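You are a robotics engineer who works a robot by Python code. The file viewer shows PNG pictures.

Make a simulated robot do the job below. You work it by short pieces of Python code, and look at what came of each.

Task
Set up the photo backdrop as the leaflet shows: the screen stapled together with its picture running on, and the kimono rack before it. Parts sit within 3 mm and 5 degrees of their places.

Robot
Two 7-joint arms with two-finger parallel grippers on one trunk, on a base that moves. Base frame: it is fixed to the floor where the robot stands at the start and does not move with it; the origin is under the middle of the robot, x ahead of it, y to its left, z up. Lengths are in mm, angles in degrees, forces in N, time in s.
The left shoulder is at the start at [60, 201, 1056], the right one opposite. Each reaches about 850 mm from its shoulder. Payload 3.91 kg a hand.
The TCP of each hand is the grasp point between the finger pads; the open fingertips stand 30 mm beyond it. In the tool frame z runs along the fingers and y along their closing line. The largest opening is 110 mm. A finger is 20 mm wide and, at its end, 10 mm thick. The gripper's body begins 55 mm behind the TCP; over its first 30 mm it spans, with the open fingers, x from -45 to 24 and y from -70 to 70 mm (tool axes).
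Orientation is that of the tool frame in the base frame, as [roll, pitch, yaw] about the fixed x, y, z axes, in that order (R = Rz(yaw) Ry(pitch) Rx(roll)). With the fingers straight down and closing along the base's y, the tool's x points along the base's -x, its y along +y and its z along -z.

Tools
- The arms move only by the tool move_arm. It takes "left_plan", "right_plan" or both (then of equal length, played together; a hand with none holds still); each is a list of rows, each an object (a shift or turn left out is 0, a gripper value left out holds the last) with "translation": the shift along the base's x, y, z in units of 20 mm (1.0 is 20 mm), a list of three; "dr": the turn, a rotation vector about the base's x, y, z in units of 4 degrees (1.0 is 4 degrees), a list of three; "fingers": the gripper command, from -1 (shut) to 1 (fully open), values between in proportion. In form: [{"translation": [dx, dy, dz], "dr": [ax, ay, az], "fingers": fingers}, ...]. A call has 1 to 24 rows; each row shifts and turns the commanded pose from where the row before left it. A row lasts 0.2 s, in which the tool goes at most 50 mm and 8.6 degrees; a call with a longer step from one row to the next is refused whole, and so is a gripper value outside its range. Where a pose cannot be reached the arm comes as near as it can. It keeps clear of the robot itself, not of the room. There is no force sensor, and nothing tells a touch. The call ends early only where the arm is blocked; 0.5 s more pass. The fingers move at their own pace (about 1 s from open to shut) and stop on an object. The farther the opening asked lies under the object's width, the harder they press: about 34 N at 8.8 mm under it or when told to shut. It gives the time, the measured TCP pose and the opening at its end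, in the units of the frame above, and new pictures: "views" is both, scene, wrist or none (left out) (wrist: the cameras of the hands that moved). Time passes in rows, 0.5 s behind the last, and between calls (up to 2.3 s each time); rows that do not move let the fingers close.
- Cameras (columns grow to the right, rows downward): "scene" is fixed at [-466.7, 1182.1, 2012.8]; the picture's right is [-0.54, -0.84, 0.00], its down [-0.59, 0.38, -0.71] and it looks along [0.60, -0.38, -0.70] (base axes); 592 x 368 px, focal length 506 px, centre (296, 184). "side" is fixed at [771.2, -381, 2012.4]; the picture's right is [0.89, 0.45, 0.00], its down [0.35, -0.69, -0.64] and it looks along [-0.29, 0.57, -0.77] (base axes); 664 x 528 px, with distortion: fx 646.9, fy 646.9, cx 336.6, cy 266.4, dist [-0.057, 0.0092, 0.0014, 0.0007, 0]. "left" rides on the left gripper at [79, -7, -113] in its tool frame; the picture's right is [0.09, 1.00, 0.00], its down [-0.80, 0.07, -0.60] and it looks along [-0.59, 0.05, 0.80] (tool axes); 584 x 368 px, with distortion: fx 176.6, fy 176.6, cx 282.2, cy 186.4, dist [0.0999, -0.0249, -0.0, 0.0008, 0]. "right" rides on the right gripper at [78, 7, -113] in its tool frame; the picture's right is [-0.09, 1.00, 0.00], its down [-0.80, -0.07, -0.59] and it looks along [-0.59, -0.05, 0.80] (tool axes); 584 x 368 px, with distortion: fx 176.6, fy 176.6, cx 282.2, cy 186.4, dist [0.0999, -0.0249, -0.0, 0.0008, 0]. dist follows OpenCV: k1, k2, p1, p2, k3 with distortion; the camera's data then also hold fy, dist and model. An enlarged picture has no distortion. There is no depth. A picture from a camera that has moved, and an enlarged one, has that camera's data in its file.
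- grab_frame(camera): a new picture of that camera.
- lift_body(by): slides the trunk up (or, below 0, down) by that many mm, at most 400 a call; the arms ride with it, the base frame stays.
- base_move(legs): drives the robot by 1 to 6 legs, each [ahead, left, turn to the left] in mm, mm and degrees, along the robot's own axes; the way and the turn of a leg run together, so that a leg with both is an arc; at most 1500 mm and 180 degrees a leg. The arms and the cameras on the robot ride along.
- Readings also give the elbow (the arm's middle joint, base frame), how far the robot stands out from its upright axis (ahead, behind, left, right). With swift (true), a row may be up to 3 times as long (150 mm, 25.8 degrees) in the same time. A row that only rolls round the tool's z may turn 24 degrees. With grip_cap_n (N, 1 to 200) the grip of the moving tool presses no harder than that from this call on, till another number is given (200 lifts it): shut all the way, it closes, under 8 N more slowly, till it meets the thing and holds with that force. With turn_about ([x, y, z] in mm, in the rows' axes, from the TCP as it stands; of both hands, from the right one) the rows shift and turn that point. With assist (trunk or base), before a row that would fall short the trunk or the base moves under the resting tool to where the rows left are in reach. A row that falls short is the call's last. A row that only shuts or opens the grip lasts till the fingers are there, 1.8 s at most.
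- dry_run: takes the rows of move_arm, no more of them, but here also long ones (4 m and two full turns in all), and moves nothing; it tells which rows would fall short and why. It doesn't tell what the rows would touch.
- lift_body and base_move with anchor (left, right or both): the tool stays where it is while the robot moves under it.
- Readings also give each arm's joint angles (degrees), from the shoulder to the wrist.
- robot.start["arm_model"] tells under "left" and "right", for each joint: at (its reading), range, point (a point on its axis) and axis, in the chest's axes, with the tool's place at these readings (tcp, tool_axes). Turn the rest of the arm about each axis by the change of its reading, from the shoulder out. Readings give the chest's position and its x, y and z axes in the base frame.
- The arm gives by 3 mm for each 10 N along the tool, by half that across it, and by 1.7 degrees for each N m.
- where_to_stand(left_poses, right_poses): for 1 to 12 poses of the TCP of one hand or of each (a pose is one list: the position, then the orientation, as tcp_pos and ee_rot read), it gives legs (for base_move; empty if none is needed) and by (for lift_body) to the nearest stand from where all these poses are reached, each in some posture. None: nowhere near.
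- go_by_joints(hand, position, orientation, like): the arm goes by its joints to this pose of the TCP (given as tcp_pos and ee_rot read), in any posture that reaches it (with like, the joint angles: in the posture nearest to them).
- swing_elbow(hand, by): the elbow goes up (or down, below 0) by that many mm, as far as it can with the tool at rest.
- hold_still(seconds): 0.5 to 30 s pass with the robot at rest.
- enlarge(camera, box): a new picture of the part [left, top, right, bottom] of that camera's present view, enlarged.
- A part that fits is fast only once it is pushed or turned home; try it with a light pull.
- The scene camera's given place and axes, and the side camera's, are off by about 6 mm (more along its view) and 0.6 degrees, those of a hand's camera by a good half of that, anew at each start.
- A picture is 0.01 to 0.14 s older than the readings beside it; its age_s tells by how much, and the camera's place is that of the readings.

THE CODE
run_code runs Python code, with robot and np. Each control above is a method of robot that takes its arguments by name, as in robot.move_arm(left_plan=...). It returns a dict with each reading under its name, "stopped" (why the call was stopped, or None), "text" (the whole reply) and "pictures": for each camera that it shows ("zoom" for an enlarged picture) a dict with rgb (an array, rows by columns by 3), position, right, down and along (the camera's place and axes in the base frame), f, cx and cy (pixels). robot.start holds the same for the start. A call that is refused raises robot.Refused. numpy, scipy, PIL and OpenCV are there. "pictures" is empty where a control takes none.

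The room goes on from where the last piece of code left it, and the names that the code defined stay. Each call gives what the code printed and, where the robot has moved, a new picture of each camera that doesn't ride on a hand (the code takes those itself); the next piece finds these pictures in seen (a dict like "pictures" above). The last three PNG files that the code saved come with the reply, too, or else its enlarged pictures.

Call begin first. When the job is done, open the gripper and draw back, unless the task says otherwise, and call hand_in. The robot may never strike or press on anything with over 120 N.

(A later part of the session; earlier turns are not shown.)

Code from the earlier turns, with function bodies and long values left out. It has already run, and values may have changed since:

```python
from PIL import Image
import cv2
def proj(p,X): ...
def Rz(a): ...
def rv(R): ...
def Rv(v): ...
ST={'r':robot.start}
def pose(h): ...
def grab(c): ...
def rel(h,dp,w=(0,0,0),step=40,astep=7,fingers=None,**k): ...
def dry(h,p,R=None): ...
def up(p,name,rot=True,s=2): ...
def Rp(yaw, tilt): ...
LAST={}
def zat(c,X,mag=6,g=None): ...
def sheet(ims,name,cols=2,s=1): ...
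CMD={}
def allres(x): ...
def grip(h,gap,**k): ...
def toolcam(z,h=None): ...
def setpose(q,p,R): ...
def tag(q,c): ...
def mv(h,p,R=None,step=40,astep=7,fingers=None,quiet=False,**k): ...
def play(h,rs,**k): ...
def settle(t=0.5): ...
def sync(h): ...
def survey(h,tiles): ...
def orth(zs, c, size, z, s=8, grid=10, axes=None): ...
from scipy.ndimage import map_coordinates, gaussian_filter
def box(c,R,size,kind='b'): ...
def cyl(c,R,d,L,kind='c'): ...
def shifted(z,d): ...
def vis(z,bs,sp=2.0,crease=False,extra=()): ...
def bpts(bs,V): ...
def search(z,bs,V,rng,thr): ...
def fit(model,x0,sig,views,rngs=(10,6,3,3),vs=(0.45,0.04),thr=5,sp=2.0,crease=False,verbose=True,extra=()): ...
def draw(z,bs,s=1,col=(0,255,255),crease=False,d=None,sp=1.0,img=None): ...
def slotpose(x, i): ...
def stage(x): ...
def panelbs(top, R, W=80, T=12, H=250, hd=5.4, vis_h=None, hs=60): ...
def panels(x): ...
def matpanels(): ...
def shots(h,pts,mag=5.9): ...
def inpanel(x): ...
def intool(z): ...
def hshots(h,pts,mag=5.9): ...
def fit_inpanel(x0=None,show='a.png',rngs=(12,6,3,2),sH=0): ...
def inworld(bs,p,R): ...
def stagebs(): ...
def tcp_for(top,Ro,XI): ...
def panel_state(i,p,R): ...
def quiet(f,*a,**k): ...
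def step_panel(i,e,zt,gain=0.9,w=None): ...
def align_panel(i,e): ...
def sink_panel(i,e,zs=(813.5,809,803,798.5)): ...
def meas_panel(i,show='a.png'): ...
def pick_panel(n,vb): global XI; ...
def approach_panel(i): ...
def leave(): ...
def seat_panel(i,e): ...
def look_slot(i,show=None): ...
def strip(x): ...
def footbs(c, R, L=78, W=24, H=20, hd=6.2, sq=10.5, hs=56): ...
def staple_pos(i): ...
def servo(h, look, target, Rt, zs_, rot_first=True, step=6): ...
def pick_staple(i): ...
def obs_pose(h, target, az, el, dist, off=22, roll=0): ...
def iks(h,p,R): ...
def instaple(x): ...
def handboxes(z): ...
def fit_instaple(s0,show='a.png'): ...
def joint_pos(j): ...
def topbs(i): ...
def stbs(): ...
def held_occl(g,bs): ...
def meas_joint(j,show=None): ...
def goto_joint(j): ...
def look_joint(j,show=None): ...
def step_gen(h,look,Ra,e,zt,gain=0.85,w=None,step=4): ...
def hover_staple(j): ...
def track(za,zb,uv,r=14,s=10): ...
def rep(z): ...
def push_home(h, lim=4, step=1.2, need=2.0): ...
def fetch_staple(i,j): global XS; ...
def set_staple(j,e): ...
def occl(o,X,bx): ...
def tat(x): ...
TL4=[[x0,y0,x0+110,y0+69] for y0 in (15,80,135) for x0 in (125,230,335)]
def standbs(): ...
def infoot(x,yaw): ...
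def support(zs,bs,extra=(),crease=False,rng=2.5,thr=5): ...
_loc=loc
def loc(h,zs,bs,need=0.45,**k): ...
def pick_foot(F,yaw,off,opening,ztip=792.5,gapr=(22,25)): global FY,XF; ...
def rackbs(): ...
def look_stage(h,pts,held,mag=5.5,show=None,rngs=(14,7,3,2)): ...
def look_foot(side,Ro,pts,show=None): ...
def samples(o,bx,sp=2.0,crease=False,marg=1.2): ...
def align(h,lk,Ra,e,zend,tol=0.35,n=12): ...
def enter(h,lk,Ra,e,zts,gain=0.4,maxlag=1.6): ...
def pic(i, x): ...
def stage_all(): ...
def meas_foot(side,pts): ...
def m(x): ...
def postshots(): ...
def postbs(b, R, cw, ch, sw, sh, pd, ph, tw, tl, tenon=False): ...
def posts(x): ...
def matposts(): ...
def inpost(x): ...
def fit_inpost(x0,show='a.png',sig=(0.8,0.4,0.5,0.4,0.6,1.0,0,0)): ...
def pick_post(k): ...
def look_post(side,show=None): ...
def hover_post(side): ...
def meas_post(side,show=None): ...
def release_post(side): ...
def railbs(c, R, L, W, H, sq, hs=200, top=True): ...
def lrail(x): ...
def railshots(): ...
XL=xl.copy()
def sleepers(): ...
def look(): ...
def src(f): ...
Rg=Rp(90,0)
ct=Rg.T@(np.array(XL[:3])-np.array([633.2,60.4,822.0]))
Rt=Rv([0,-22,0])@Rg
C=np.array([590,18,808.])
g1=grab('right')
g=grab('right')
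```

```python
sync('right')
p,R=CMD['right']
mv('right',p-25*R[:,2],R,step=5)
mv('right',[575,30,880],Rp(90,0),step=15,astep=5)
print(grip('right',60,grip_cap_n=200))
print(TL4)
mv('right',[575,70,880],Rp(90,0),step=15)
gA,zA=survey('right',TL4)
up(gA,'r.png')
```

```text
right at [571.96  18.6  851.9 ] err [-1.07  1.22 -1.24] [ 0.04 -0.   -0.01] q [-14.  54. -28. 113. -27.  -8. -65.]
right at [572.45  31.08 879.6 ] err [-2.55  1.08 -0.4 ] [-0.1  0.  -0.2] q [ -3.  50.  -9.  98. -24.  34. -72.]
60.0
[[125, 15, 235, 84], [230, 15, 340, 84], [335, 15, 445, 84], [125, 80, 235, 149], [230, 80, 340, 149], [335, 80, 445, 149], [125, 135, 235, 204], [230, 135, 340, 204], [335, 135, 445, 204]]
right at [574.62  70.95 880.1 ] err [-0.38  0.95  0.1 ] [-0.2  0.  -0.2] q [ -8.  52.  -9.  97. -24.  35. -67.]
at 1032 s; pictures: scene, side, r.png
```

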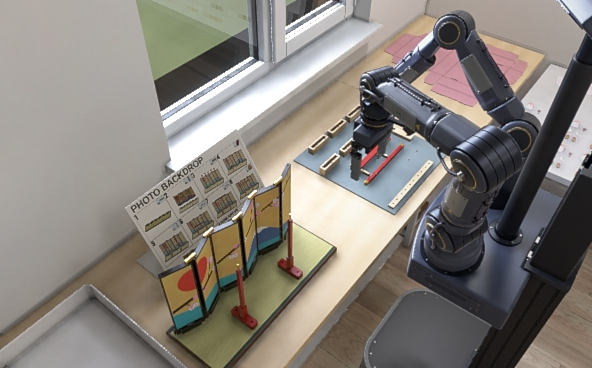

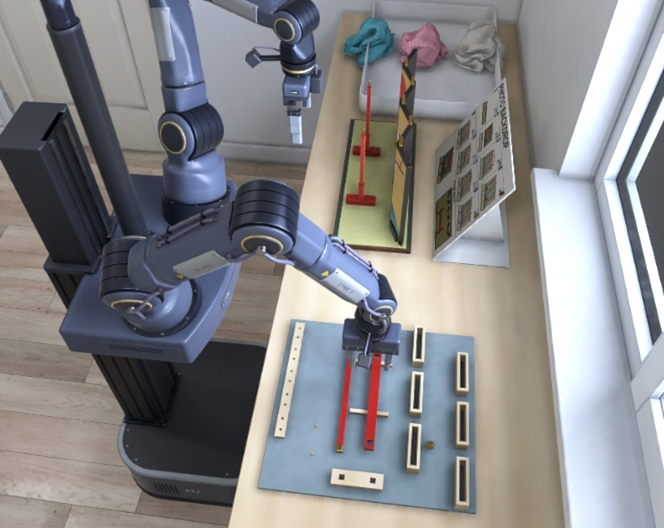

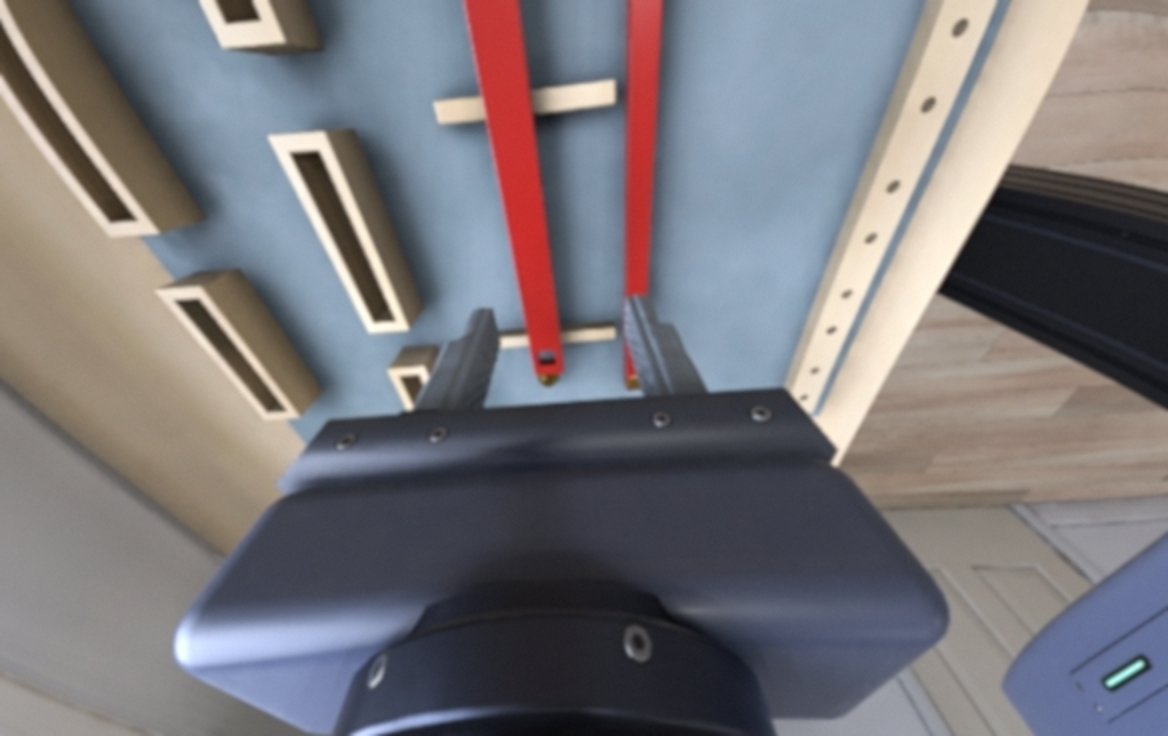

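```python
VW=[]
for P in [(590,150,850),(560,170,860),(590,-45,850),(560,-40,860),(590,50,850)]:
    mv('right',P,Rp(90,0),step=25,quiet=True); settle()
    pts=[(588,118,810),(588,143,800),(530,140,800)] if P[1]>100 else [(588,-82,810),(530,-80,800),(588,-10,805)] if P[1]<0 else [(588,-30,810),(588,10,810),(588,60,810),(530,-20,806)]
    g,zs=shots('right',pts,5); VW.append((g,zs))
sheet([z for g,zs in VW[:4] for z in zs],'r.png',cols=3,s=0.8)
print([z['rgb'].shape for z in VW[0][1]])
```

```text
[(372, 584, 3), (372, 584, 3), (372, 584, 3)]
at 1041 s; pictures: scene, side, r.png
```

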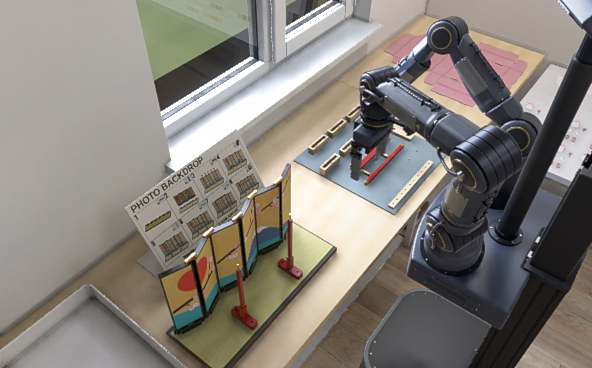

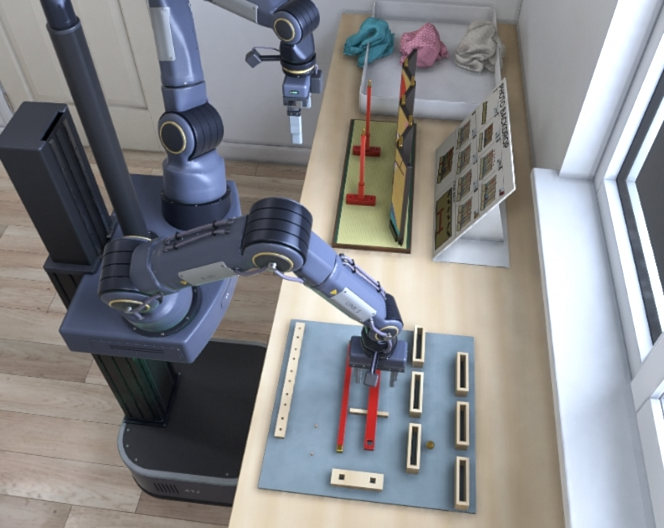

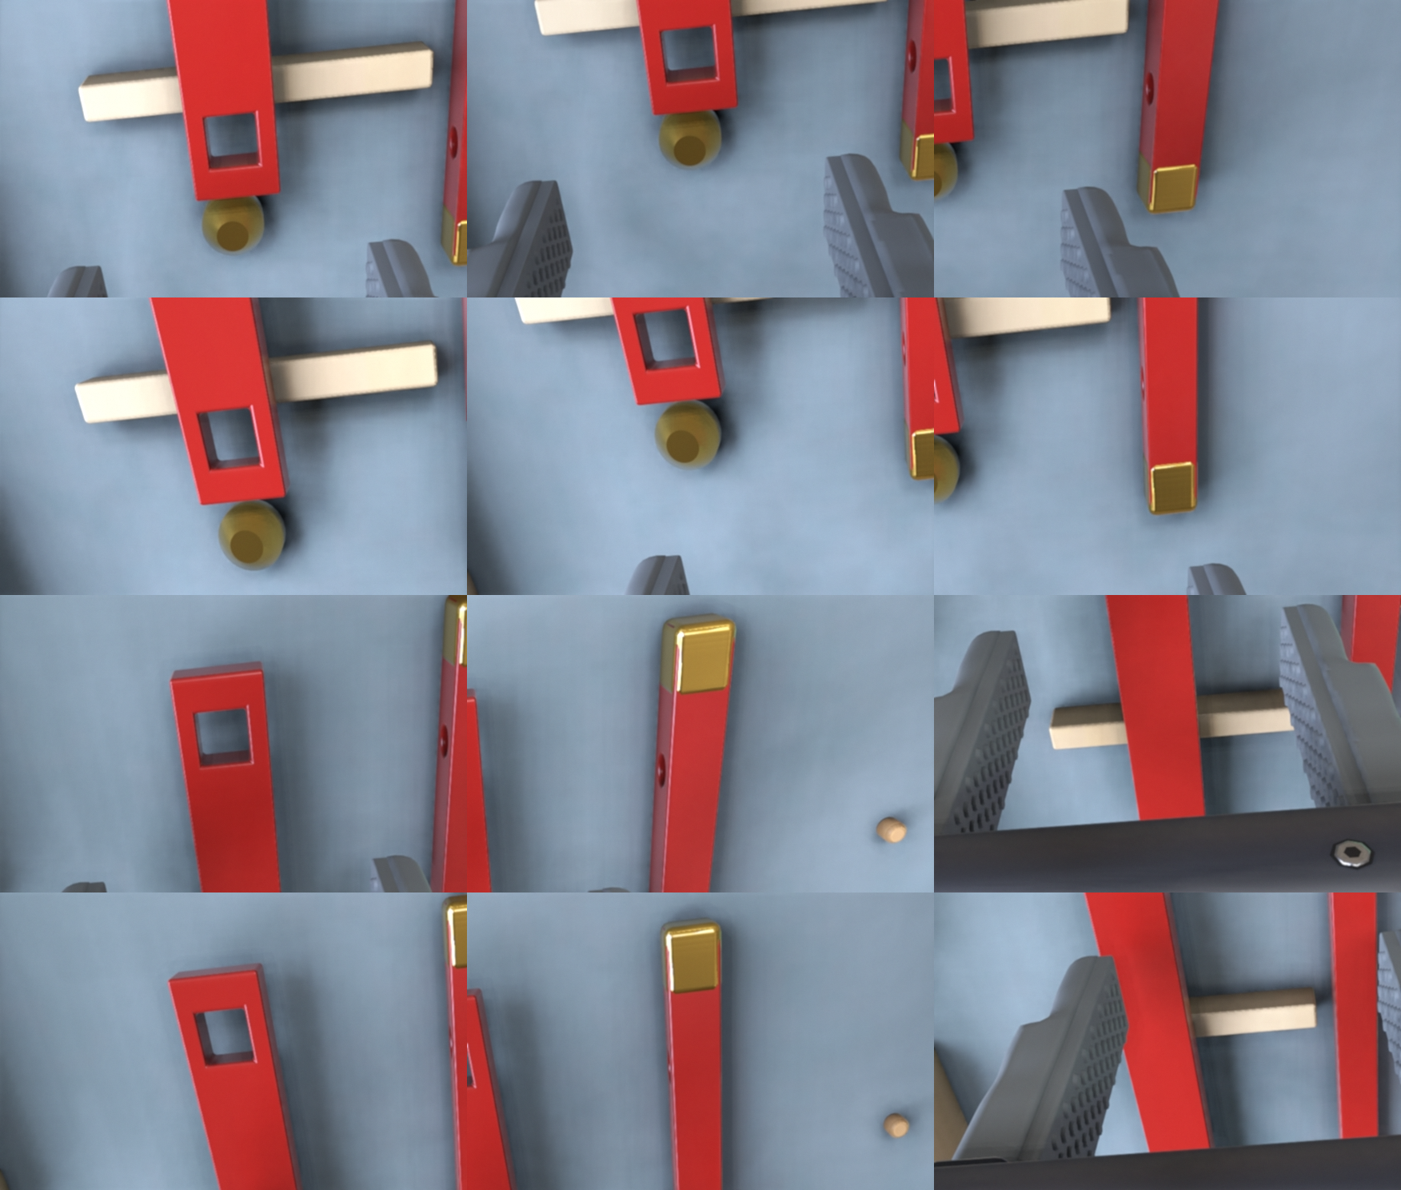

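```python
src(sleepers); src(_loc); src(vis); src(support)
def lr2(x): return lrail(x)+sleepers()
x0=[588,18,805.2,0,0,225.8,19.6,9.6,12.3,200]
XL2,d,sd=fit(lr2,x0,[3,3,1,2,0,3,1,1,1,2],[zs for g,zs in VW],rngs=(16,10,5,3,3),crease=True)
print(d)
sheet([draw(z,lr2(XL2),1,d=d[k],crease=True,sp=3) for k,(g,zs) in enumerate(VW) for z in zs[:1]],'r.png',cols=2,s=1.2)
```

```text
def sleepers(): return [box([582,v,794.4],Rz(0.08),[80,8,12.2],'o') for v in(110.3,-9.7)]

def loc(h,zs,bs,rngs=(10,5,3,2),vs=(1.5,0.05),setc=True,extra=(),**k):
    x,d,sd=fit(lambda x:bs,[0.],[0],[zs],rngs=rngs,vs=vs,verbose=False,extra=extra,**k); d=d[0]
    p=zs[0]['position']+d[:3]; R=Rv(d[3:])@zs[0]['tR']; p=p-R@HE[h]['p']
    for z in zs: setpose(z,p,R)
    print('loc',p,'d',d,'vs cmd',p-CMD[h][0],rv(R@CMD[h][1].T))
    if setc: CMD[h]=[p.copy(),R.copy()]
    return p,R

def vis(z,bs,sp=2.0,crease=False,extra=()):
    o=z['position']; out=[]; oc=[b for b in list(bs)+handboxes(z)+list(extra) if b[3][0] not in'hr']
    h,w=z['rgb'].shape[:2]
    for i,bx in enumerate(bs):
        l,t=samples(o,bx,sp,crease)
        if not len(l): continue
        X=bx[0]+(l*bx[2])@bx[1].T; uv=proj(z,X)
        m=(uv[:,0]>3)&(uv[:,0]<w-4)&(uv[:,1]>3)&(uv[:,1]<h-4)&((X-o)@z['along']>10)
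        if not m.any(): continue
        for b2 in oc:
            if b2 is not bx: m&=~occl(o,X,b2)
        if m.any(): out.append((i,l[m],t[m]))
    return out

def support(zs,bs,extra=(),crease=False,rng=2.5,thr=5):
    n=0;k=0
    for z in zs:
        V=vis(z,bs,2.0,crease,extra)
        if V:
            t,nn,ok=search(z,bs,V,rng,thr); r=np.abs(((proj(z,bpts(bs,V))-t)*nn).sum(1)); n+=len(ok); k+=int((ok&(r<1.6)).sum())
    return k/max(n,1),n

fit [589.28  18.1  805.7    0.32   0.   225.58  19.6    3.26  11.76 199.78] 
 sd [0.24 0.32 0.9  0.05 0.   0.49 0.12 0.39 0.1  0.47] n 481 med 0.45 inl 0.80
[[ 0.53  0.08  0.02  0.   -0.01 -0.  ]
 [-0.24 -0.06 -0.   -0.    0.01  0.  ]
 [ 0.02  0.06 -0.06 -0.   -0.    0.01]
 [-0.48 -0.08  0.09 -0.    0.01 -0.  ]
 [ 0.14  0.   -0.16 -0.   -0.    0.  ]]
at 1041 s; pictures: r.png
```

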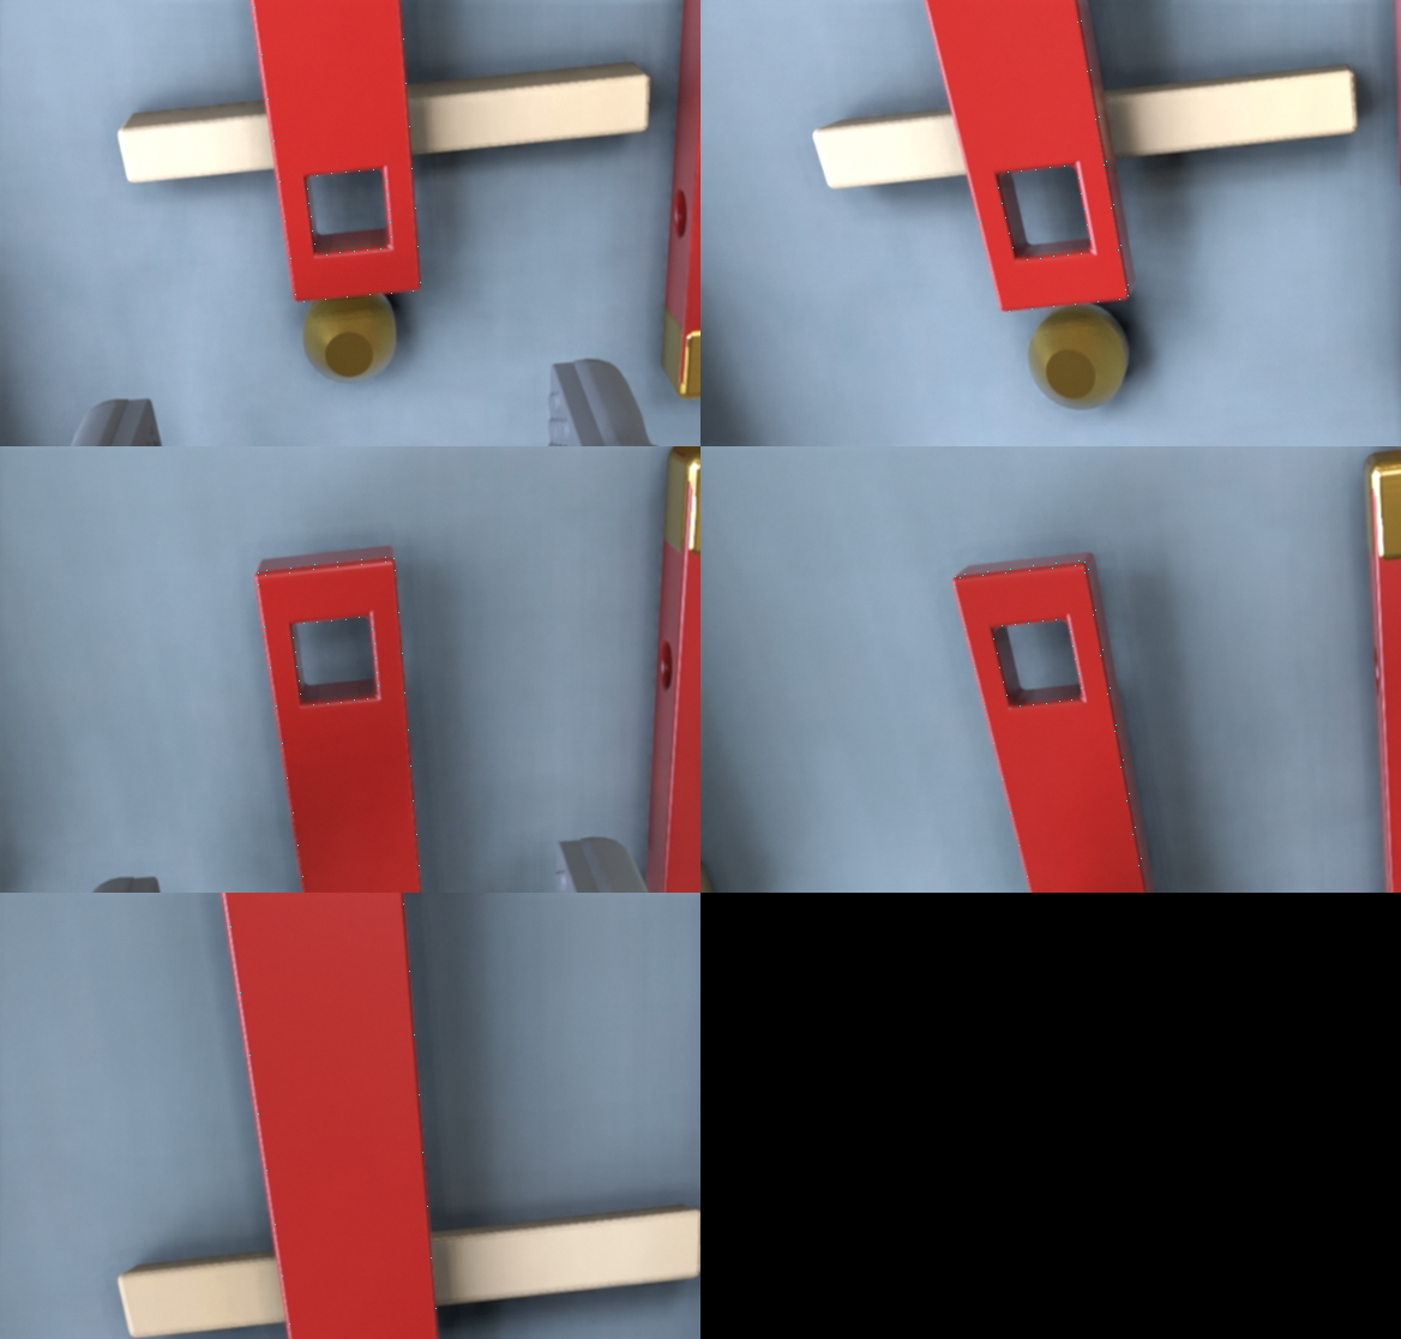

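```python
def lr3(x): return railbs(np.array([x[0],x[1],800.4+x[5]/2]),Rz(x[2]),x[3],x[4],x[5],x[6],x[7])+sleepers()
XL3,d,sd=fit(lr3,[589.3,18.1,0.32,225.6,19.6,9.7,11.8,200],[2,2,1,2,0.6,0.4,1,1],[zs for g,zs in VW],rngs=(6,4,3,3))
print(d)
def trail_side(x):
    # x: u,v,yaw,L,W(tall now),H(thick now),hole d, spacing
    R=Rz(x[2])@Rv([0,90,0]); c=np.array([x[0],x[1],788.3+x[4]/2+0.2])
    bs=[box(c,R,[x[4],x[3],x[5]],'b')]
    for s in(-1,1): bs.append(cyl(c+s*x[7]/2*R[:,1]+R[:,2]*x[5]/2,R,x[6],0.01,'h'))
    return bs
XR,d2,sd=fit(trail_side,[528.5,29,0.6,255,18,10.5,6.6,200],[3,3,1,3,1.5,1,1,1],[zs for g,zs in VW],rngs=(16,10,5,3,3),extra=lr3(XL3))
print(d2)
ims=[]
for k,j in[(0,0),(1,0),(2,0),(0,2),(1,2),(2,1),(3,1),(4,3)]:
    z=VW[k][1][j]; im=draw(z,lr3(XL3),1.5,d=d[k],sp=3); ims.append(draw(z,trail_side(XR),1.5,d=d2[k],sp=3,img=im,col=(0,255,0)))
sheet(ims,'r.png',cols=2,s=0.85)
```

```text
fit [588.93  17.48   0.32 225.16  19.35   9.93  11.37 199.63] 
 sd [0.21 0.25 0.05 0.45 0.08 0.32 0.08 0.43] n 416 med 0.39 inl 0.88
[[ 0.19  0.26  0.16  0.01 -0.    0.  ]
 [ 0.12 -0.15  0.   -0.   -0.    0.  ]
 [-0.23 -0.14 -0.18 -0.    0.01  0.  ]
 [-0.01  0.05  0.05  0.   -0.   -0.  ]
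 [-0.06 -0.    0.02 -0.    0.    0.01]]
fit [528.9   29.04   0.56 257.67  10.91  10.91   4.51 199.2 ] 
 sd [0.23 0.29 0.07 0.53 0.66 0.12 0.25 0.5 ] n 337 med 0.72 inl 0.70
[[-0.2   0.19  0.22  0.01  0.01  0.  ]
 [-0.68 -0.1   0.01 -0.    0.02  0.  ]
 [ 0.62 -0.1  -0.24 -0.   -0.02 -0.01]
 [-0.81 -0.    0.07 -0.    0.02 -0.  ]
 [ 1.06  0.01 -0.27 -0.   -0.03 -0.01]]
at 1041 s; pictures: r.png
```

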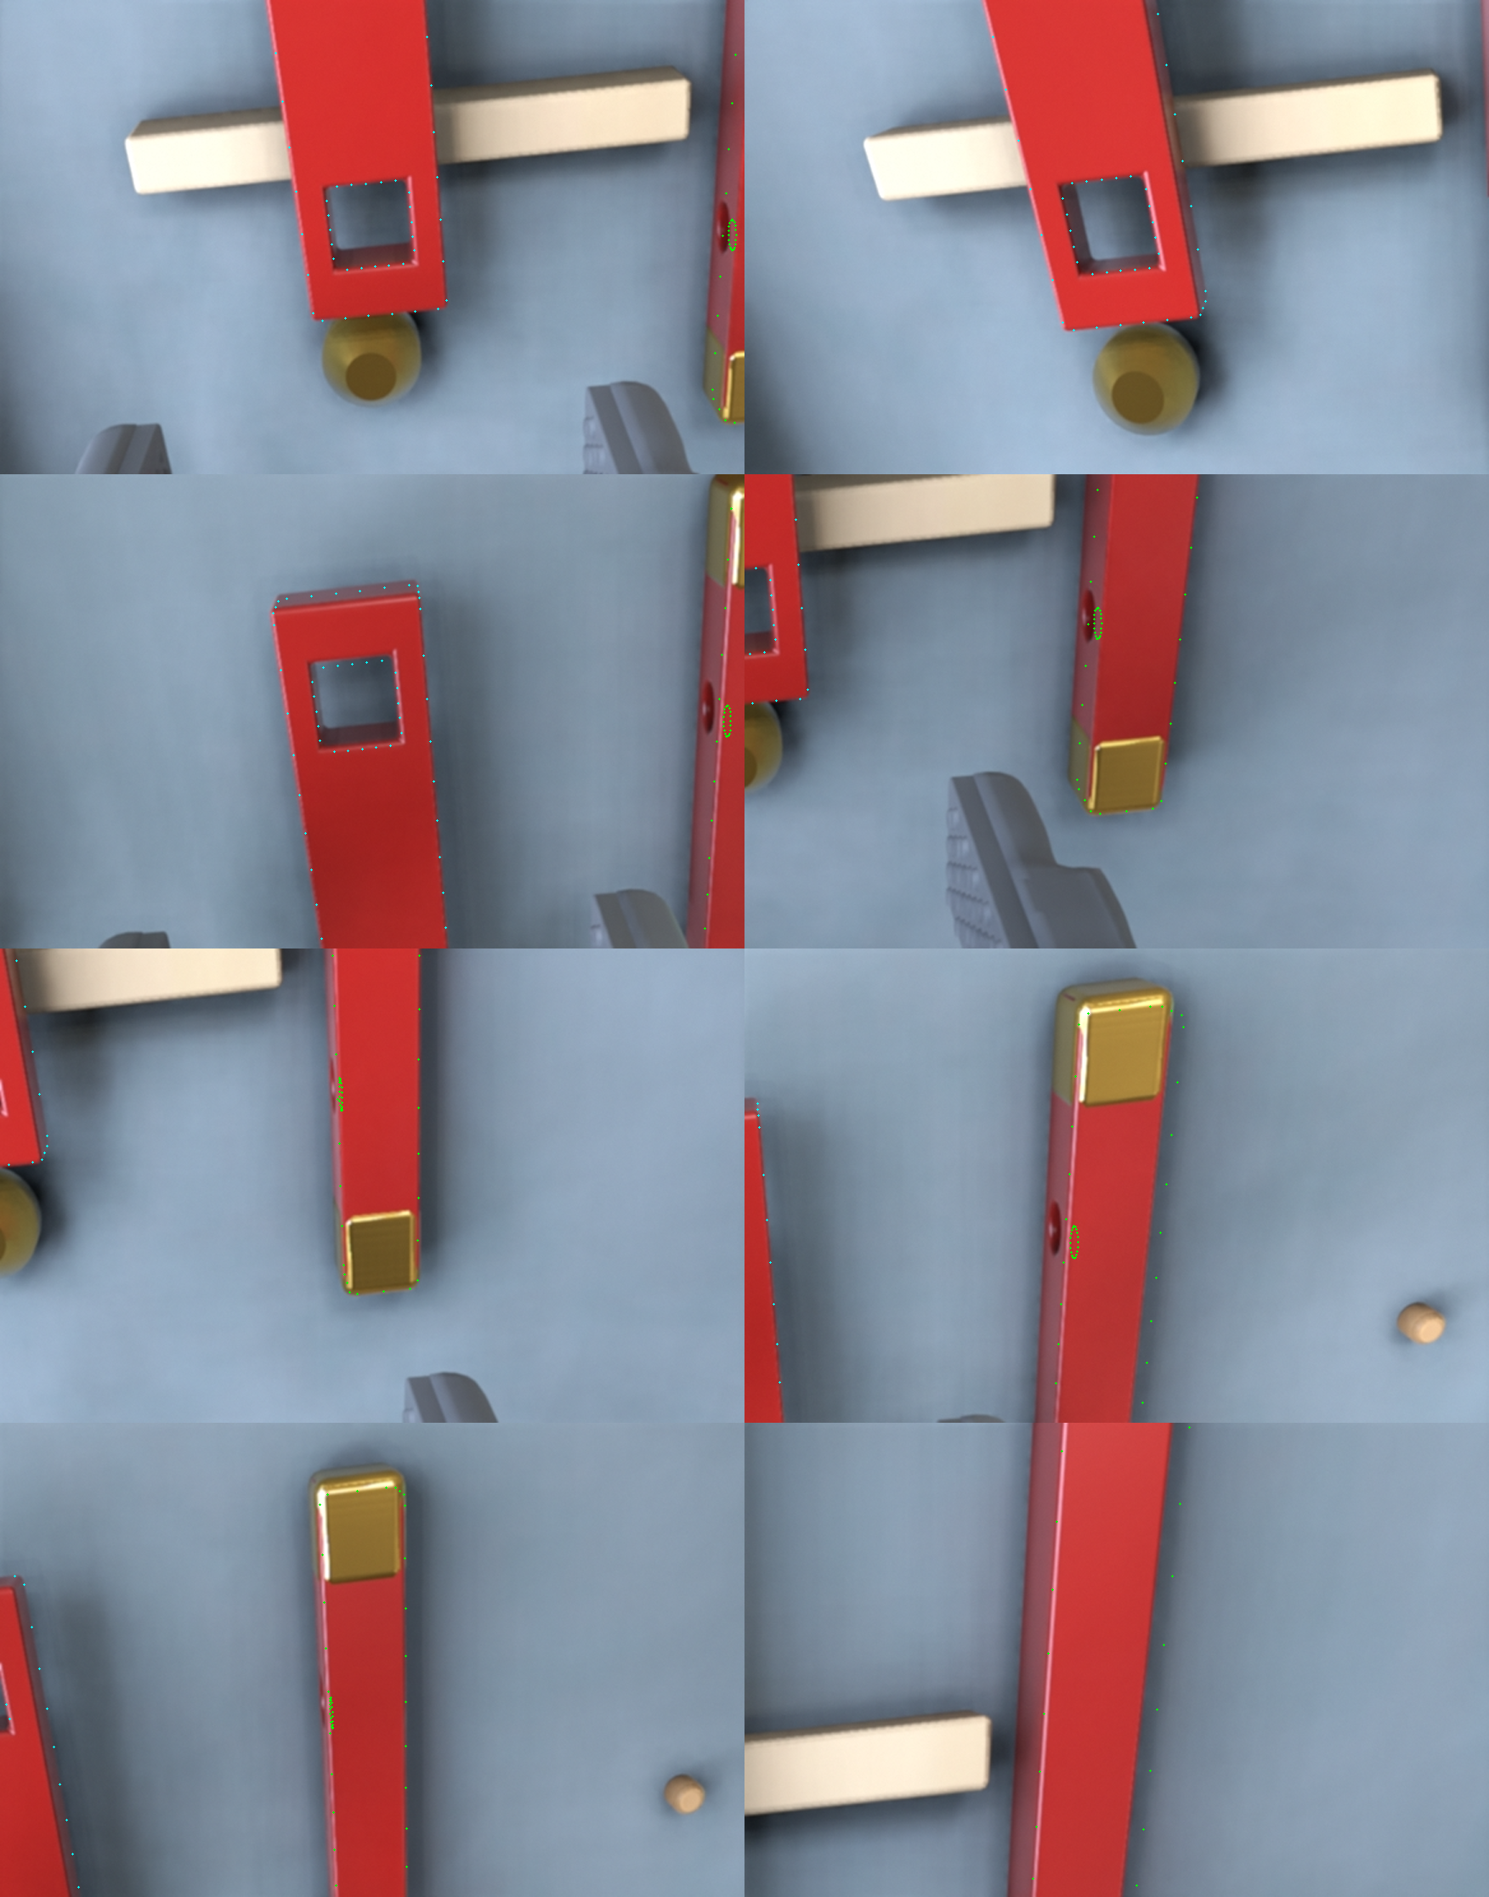

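```python
def redz(z):
    q=dict(z); a=z['rgb'].astype(np.float32); f=(a[...,0]-a[...,2])/(a.sum(2)+40)*450
    f=np.clip(f,-30,70)
    q['sq']=gaussian_filter(np.stack([f,f*0,f*0],-1),(0.8,0.8,0)); return q
VR=[[redz(z) for z in zs] for g,zs in VW]
sl=[box([582,v,794.4],Rz(0.08),[82,10,12.2],'o') for v in(110.3,-9.7)]
def lr3(x): return [box([x[0],x[1],800.4+x[5]/2],Rz(x[2]),[x[4],x[3],x[5]],'b')]
x,d,sd=fit(lr3,[589.0,17.8,0.32,225.6,19.6,9.7],[2,2,1,2,0.6,0.6],VR,rngs=(6,4,3,3))
XL3=x
def trs(x): return [box([x[0],x[1],788.3+x[4]/2+0.2],Rz(x[2])@Rv([0,90+x[6],0]),[x[4],x[3],x[5]],'b')]
XR,d2,sd=fit(trs,[528.5,29,0.6,257,18,10.5,0],[3,3,1,3,2,1,0],VR,rngs=(16,10,5,3,3),extra=lr3(XL3))
print(d2)
ims=[]
for k,j in[(0,0),(1,0),(2,0),(0,2),(1,2),(2,1),(3,1),(4,3)]:
    z=VW[k][1][j]; im=draw(z,lr3(XL3),1.5,d=d[k],sp=3); ims.append(draw(z,trs(XR),1.5,d=d2[k],sp=3,img=im,col=(0,255,0)))
sheet(ims,'r.png',cols=2,s=0.85)
```

```text
fit [589.12  17.53   0.38 225.59  20.     9.55] 
 sd [0.21 0.25 0.06 0.49 0.1  0.46] n 294 med 0.29 inl 0.90
fit [530.64  27.98   0.68 256.7   14.34  11.76   0.  ] 
 sd [0.23 0.27 0.07 0.53 0.46 0.14 0.  ] n 223 med 0.34 inl 0.94
[[-0.01  0.31  0.23  0.01  0.   -0.01]
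 [ 0.07 -0.29 -0.16 -0.01 -0.   -0.  ]
 [-0.14 -0.08  0.1  -0.    0.    0.  ]
 [ 0.09  0.09 -0.14  0.    0.    0.  ]
 [-0.06 -0.    0.07  0.    0.    0.  ]]
at 1041 s; pictures: r.png
```

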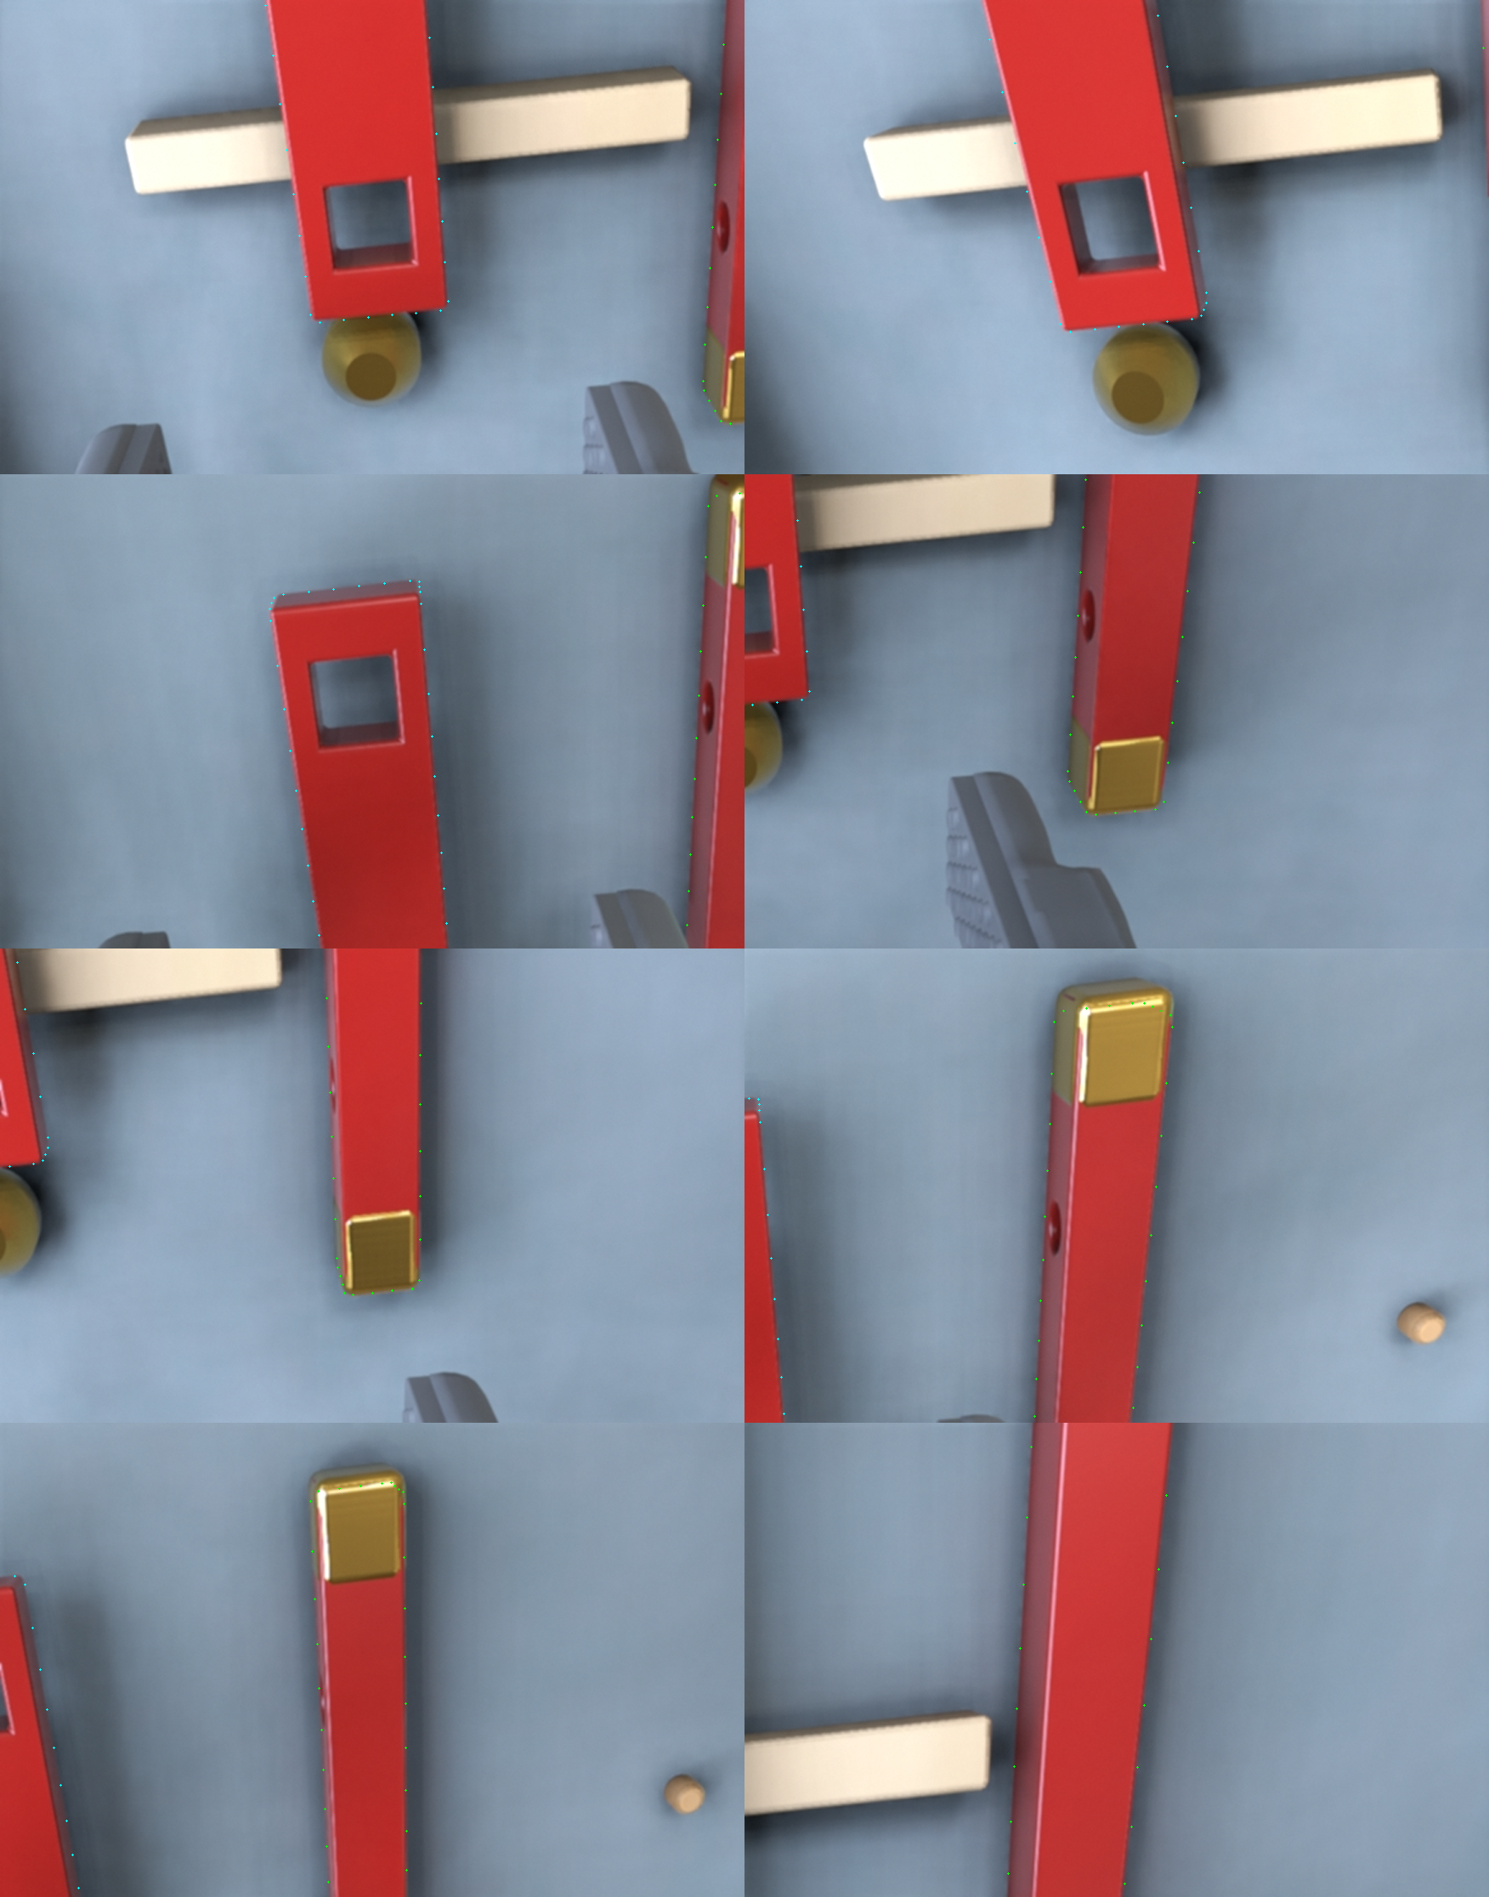

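```python
pl,Rl=pose('left'); print(pl,Rl)
g=grab('side'); z=zat('side',pl+Rl@[20,0,-110],4.0,g)
im=cv2.resize(z['rgb'],None,fx=2,fy=2,interpolation=cv2.INTER_CUBIC)
def gridtool(im,z,p,R,s,y=0):
    for x in range(-80,121,20):
        P=proj(z,np.array([p+R@[x,y,zz] for zz in(30,-300)]))*s
        cv2.line(im,tuple(P[0].astype(int)),tuple(P[1].astype(int)),(0,255,255) if x else (255,0,0),1); cv2.putText(im,str(x),tuple(P[0].astype(int)+[-10,15]),0,0.4,(0,0,0),1)
    for zz in range(0,-301,-50):
        P=proj(z,np.array([p+R@[x,y,zz] for x in(-80,120)]))*s
        cv2.line(im,tuple(P[0].astype(int)),tuple(P[1].astype(int)),(0,255,255),1); cv2.putText(im,str(zz),tuple(P[0].astype(int)+[3,0]),0,0.5,(0,0,0),1)
gridtool(im,z,pl,Rl,2)
Image.fromarray(im).save('r.png')
```

```text
[ 387.39  438.66 1199.9 ] [[-1. -0. -0.]
 [-0.  1. -0.]
 [ 0. -0. -1.]]
at 1041 s; pictures: r.png
```

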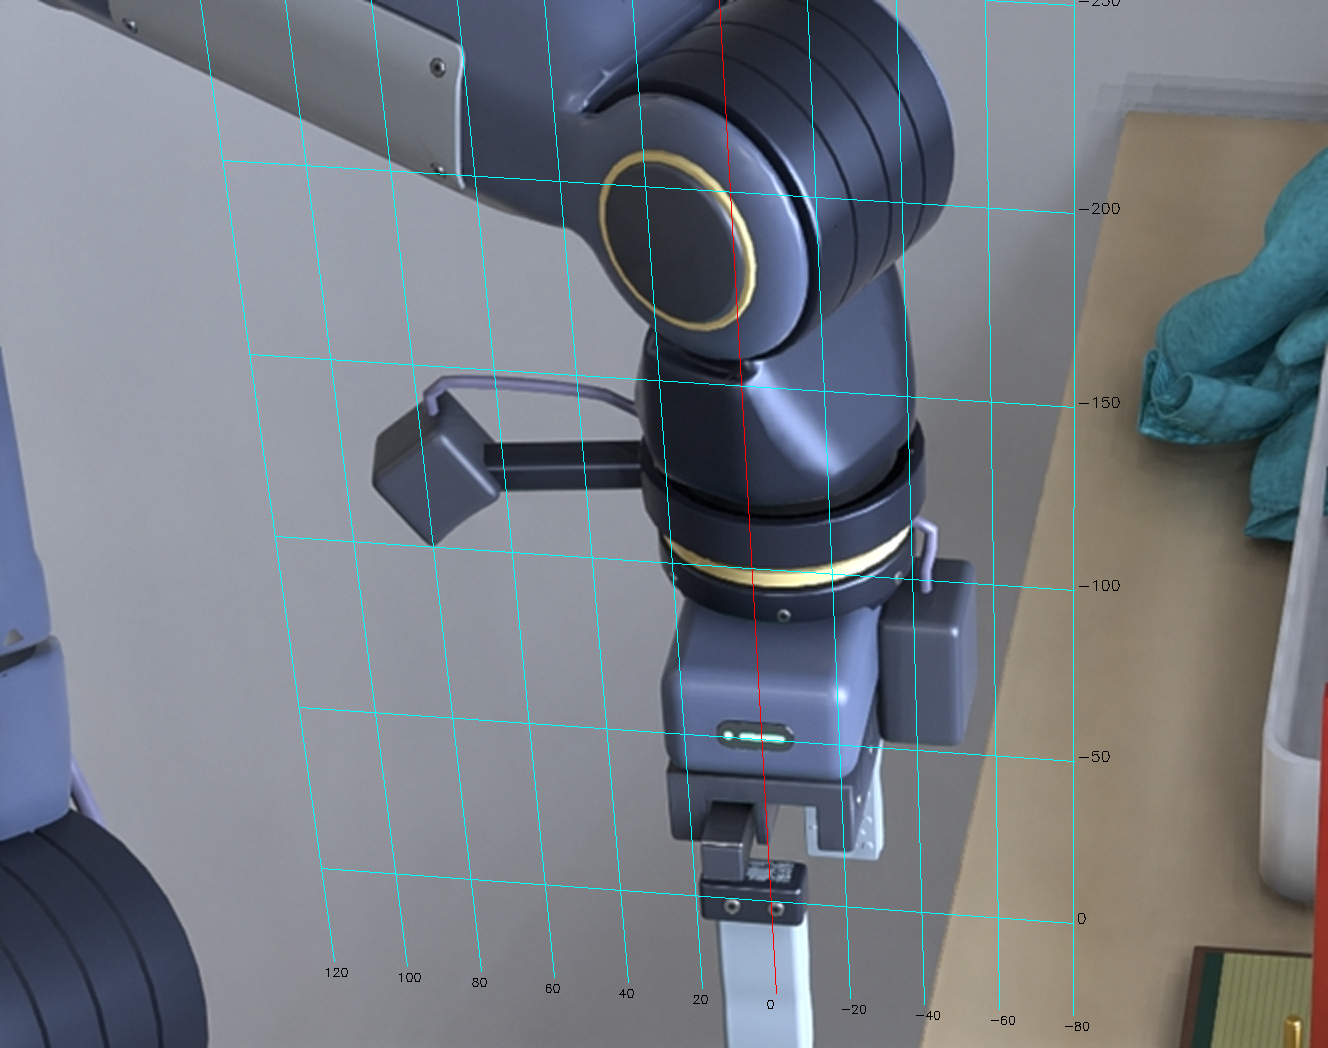

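```python
LRD=dict(L=225.7,W=19.7,H=9.7,sq=11.6,hs=200)
cL=np.array([589.1,17.6,800.4+9.7/2]); RL=Rz(0.38)
Rg=RL@Rv([-15,0,0])@Rp(90,0); print(Rg)
gp=cL+RL@[0,-10,0]; pg=gp-23*Rg[:,2]; print(pg)
grip('right',36)
mv('right',pg+[0,0,30],Rg,step=20,astep=5)
def look_lr():
    settle(); g,zs=shots('right',[cL+[0,-95,5],cL+[0,-35,5]],5.5); zs=[redz(z) for z in zs]
    return loc('right',zs,railbs(cL,RL,**LRD),setc=False,rngs=(14,7,3,2))
p,R=look_lr(); print(LAST['sup'],p-pg)
sheet([draw(z,LAST['bs'],1.3,sp=2) for z in LAST['zs']],'r.png')
```

```text
[[ 0.01 -1.    0.  ]
 [-0.97 -0.01 -0.26]
 [ 0.26 -0.   -0.97]]
[589.13  13.55 827.47]
right at [588.99  13.36 858.5 ] err [-0.14 -0.19  1.03] [-0.1  -0.1  -0.25] q [-14.  58. -21.  93. -30.  36. -61.]
loc [589.09  13.17 856.26] d [-0.   -0.26 -1.74 -0.    0.    0.  ] vs cmd [-0.03 -0.39 -1.2 ] [-0.18 -0.01 -0.22]
(0.72, 68) [-0.03 -0.39 28.8 ]
at 1043 s; pictures: scene, side, r.png
```

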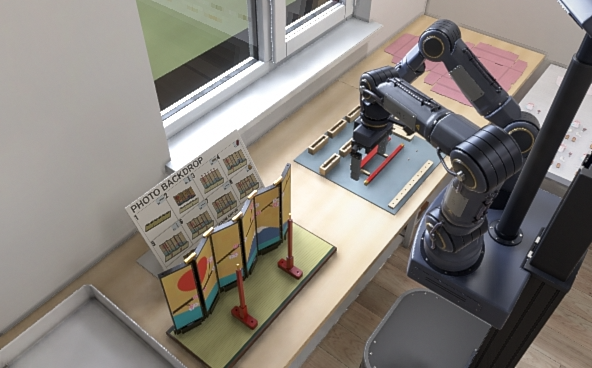

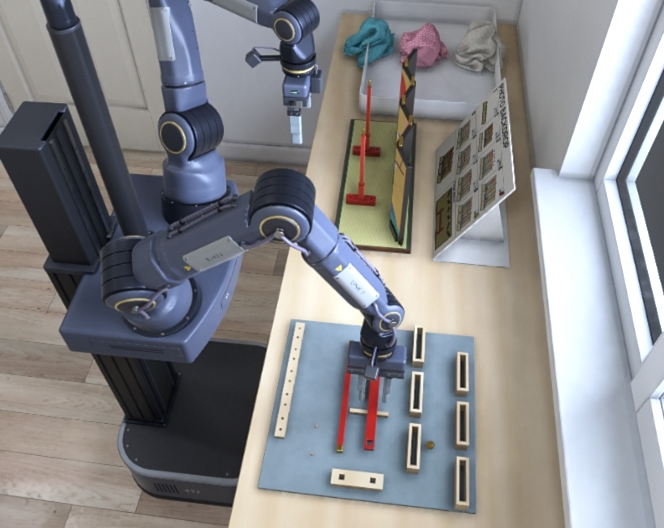

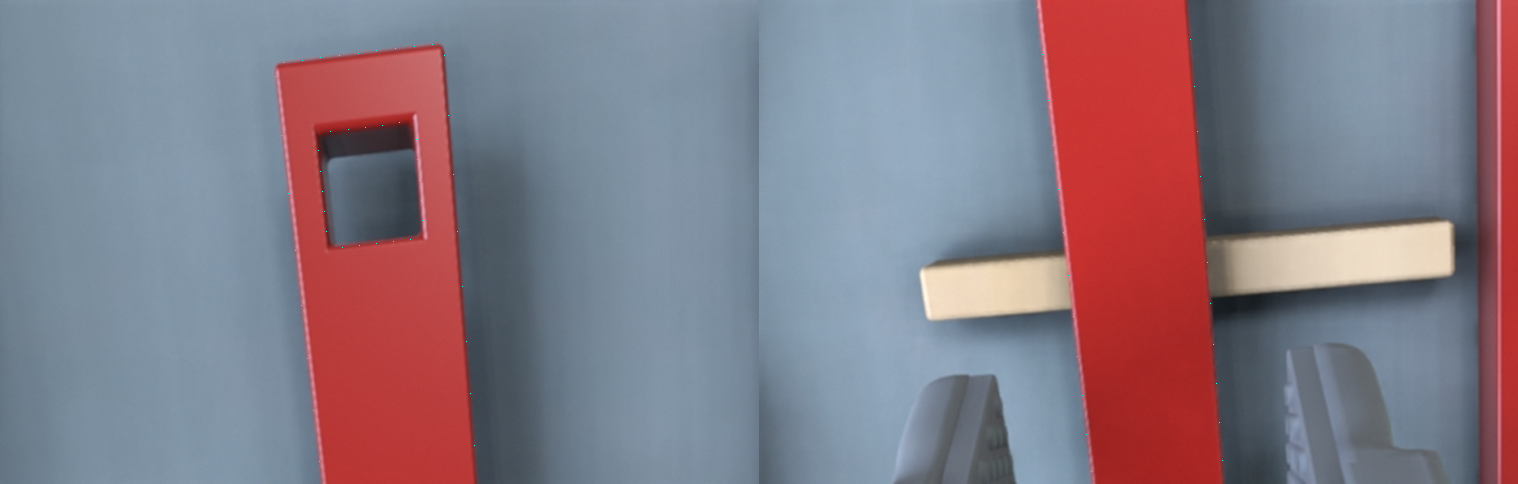

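```python
rel('right',[0,0.4,-18],w=[0.1,0,0.15],step=6); p,R=look_lr(); print(pose('right')[0]-pg, p-pg, rv(R@Rg.T))
e=p-pg; rel('right',[-e[0],-e[1],pg[2]-pose('right')[0][2]],step=4); p,R=look_lr(); print(pose('right')[0]-pg, p-pg, rv(R@Rg.T))
g1=grab('right')
print(grip('right',0,grip_cap_n=200)); settle()
p,R=look_lr(); print(pose('right')[0]-pg, p-pg, rv(R@Rg.T), LAST['sup'])
g=grab('right'); sheet([g1,g],'r.png',cols=1,s=1.6)
```

```text
loc [589.31  13.56 838.  ] d [-0.38 -0.08 -1.71  0.    0.   -0.01] vs cmd [ 0.18 -0.39 -1.47] [-0.23 -0.03 -0.34]
[-0.36  0.95 11.93] [ 0.18  0.01 10.53] [-0.13 -0.03 -0.19]
loc [589.41  14.04 826.46] d [ 0.45 -0.97 -1.36 -0.   -0.   -0.01] vs cmd [ 0.47  0.1  -1.07] [-0.2  -0.02 -0.33]
[-1.04  1.41 -0.27] [ 0.29  0.49 -1.  ] [-0.1  -0.02 -0.18]
18.7
loc [589.18  13.95 826.33] d [ 0.73 -1.14 -1.19 -0.   -0.    0.  ] vs cmd [ 0.24  0.01 -1.2 ] [-0.26  0.01 -0.28]
[-1.55  1.49 -0.57] [ 0.06  0.39 -1.14] [-0.16  0.01 -0.13] (0.64, 58)
at 1048 s; pictures: scene, side, r.png
```

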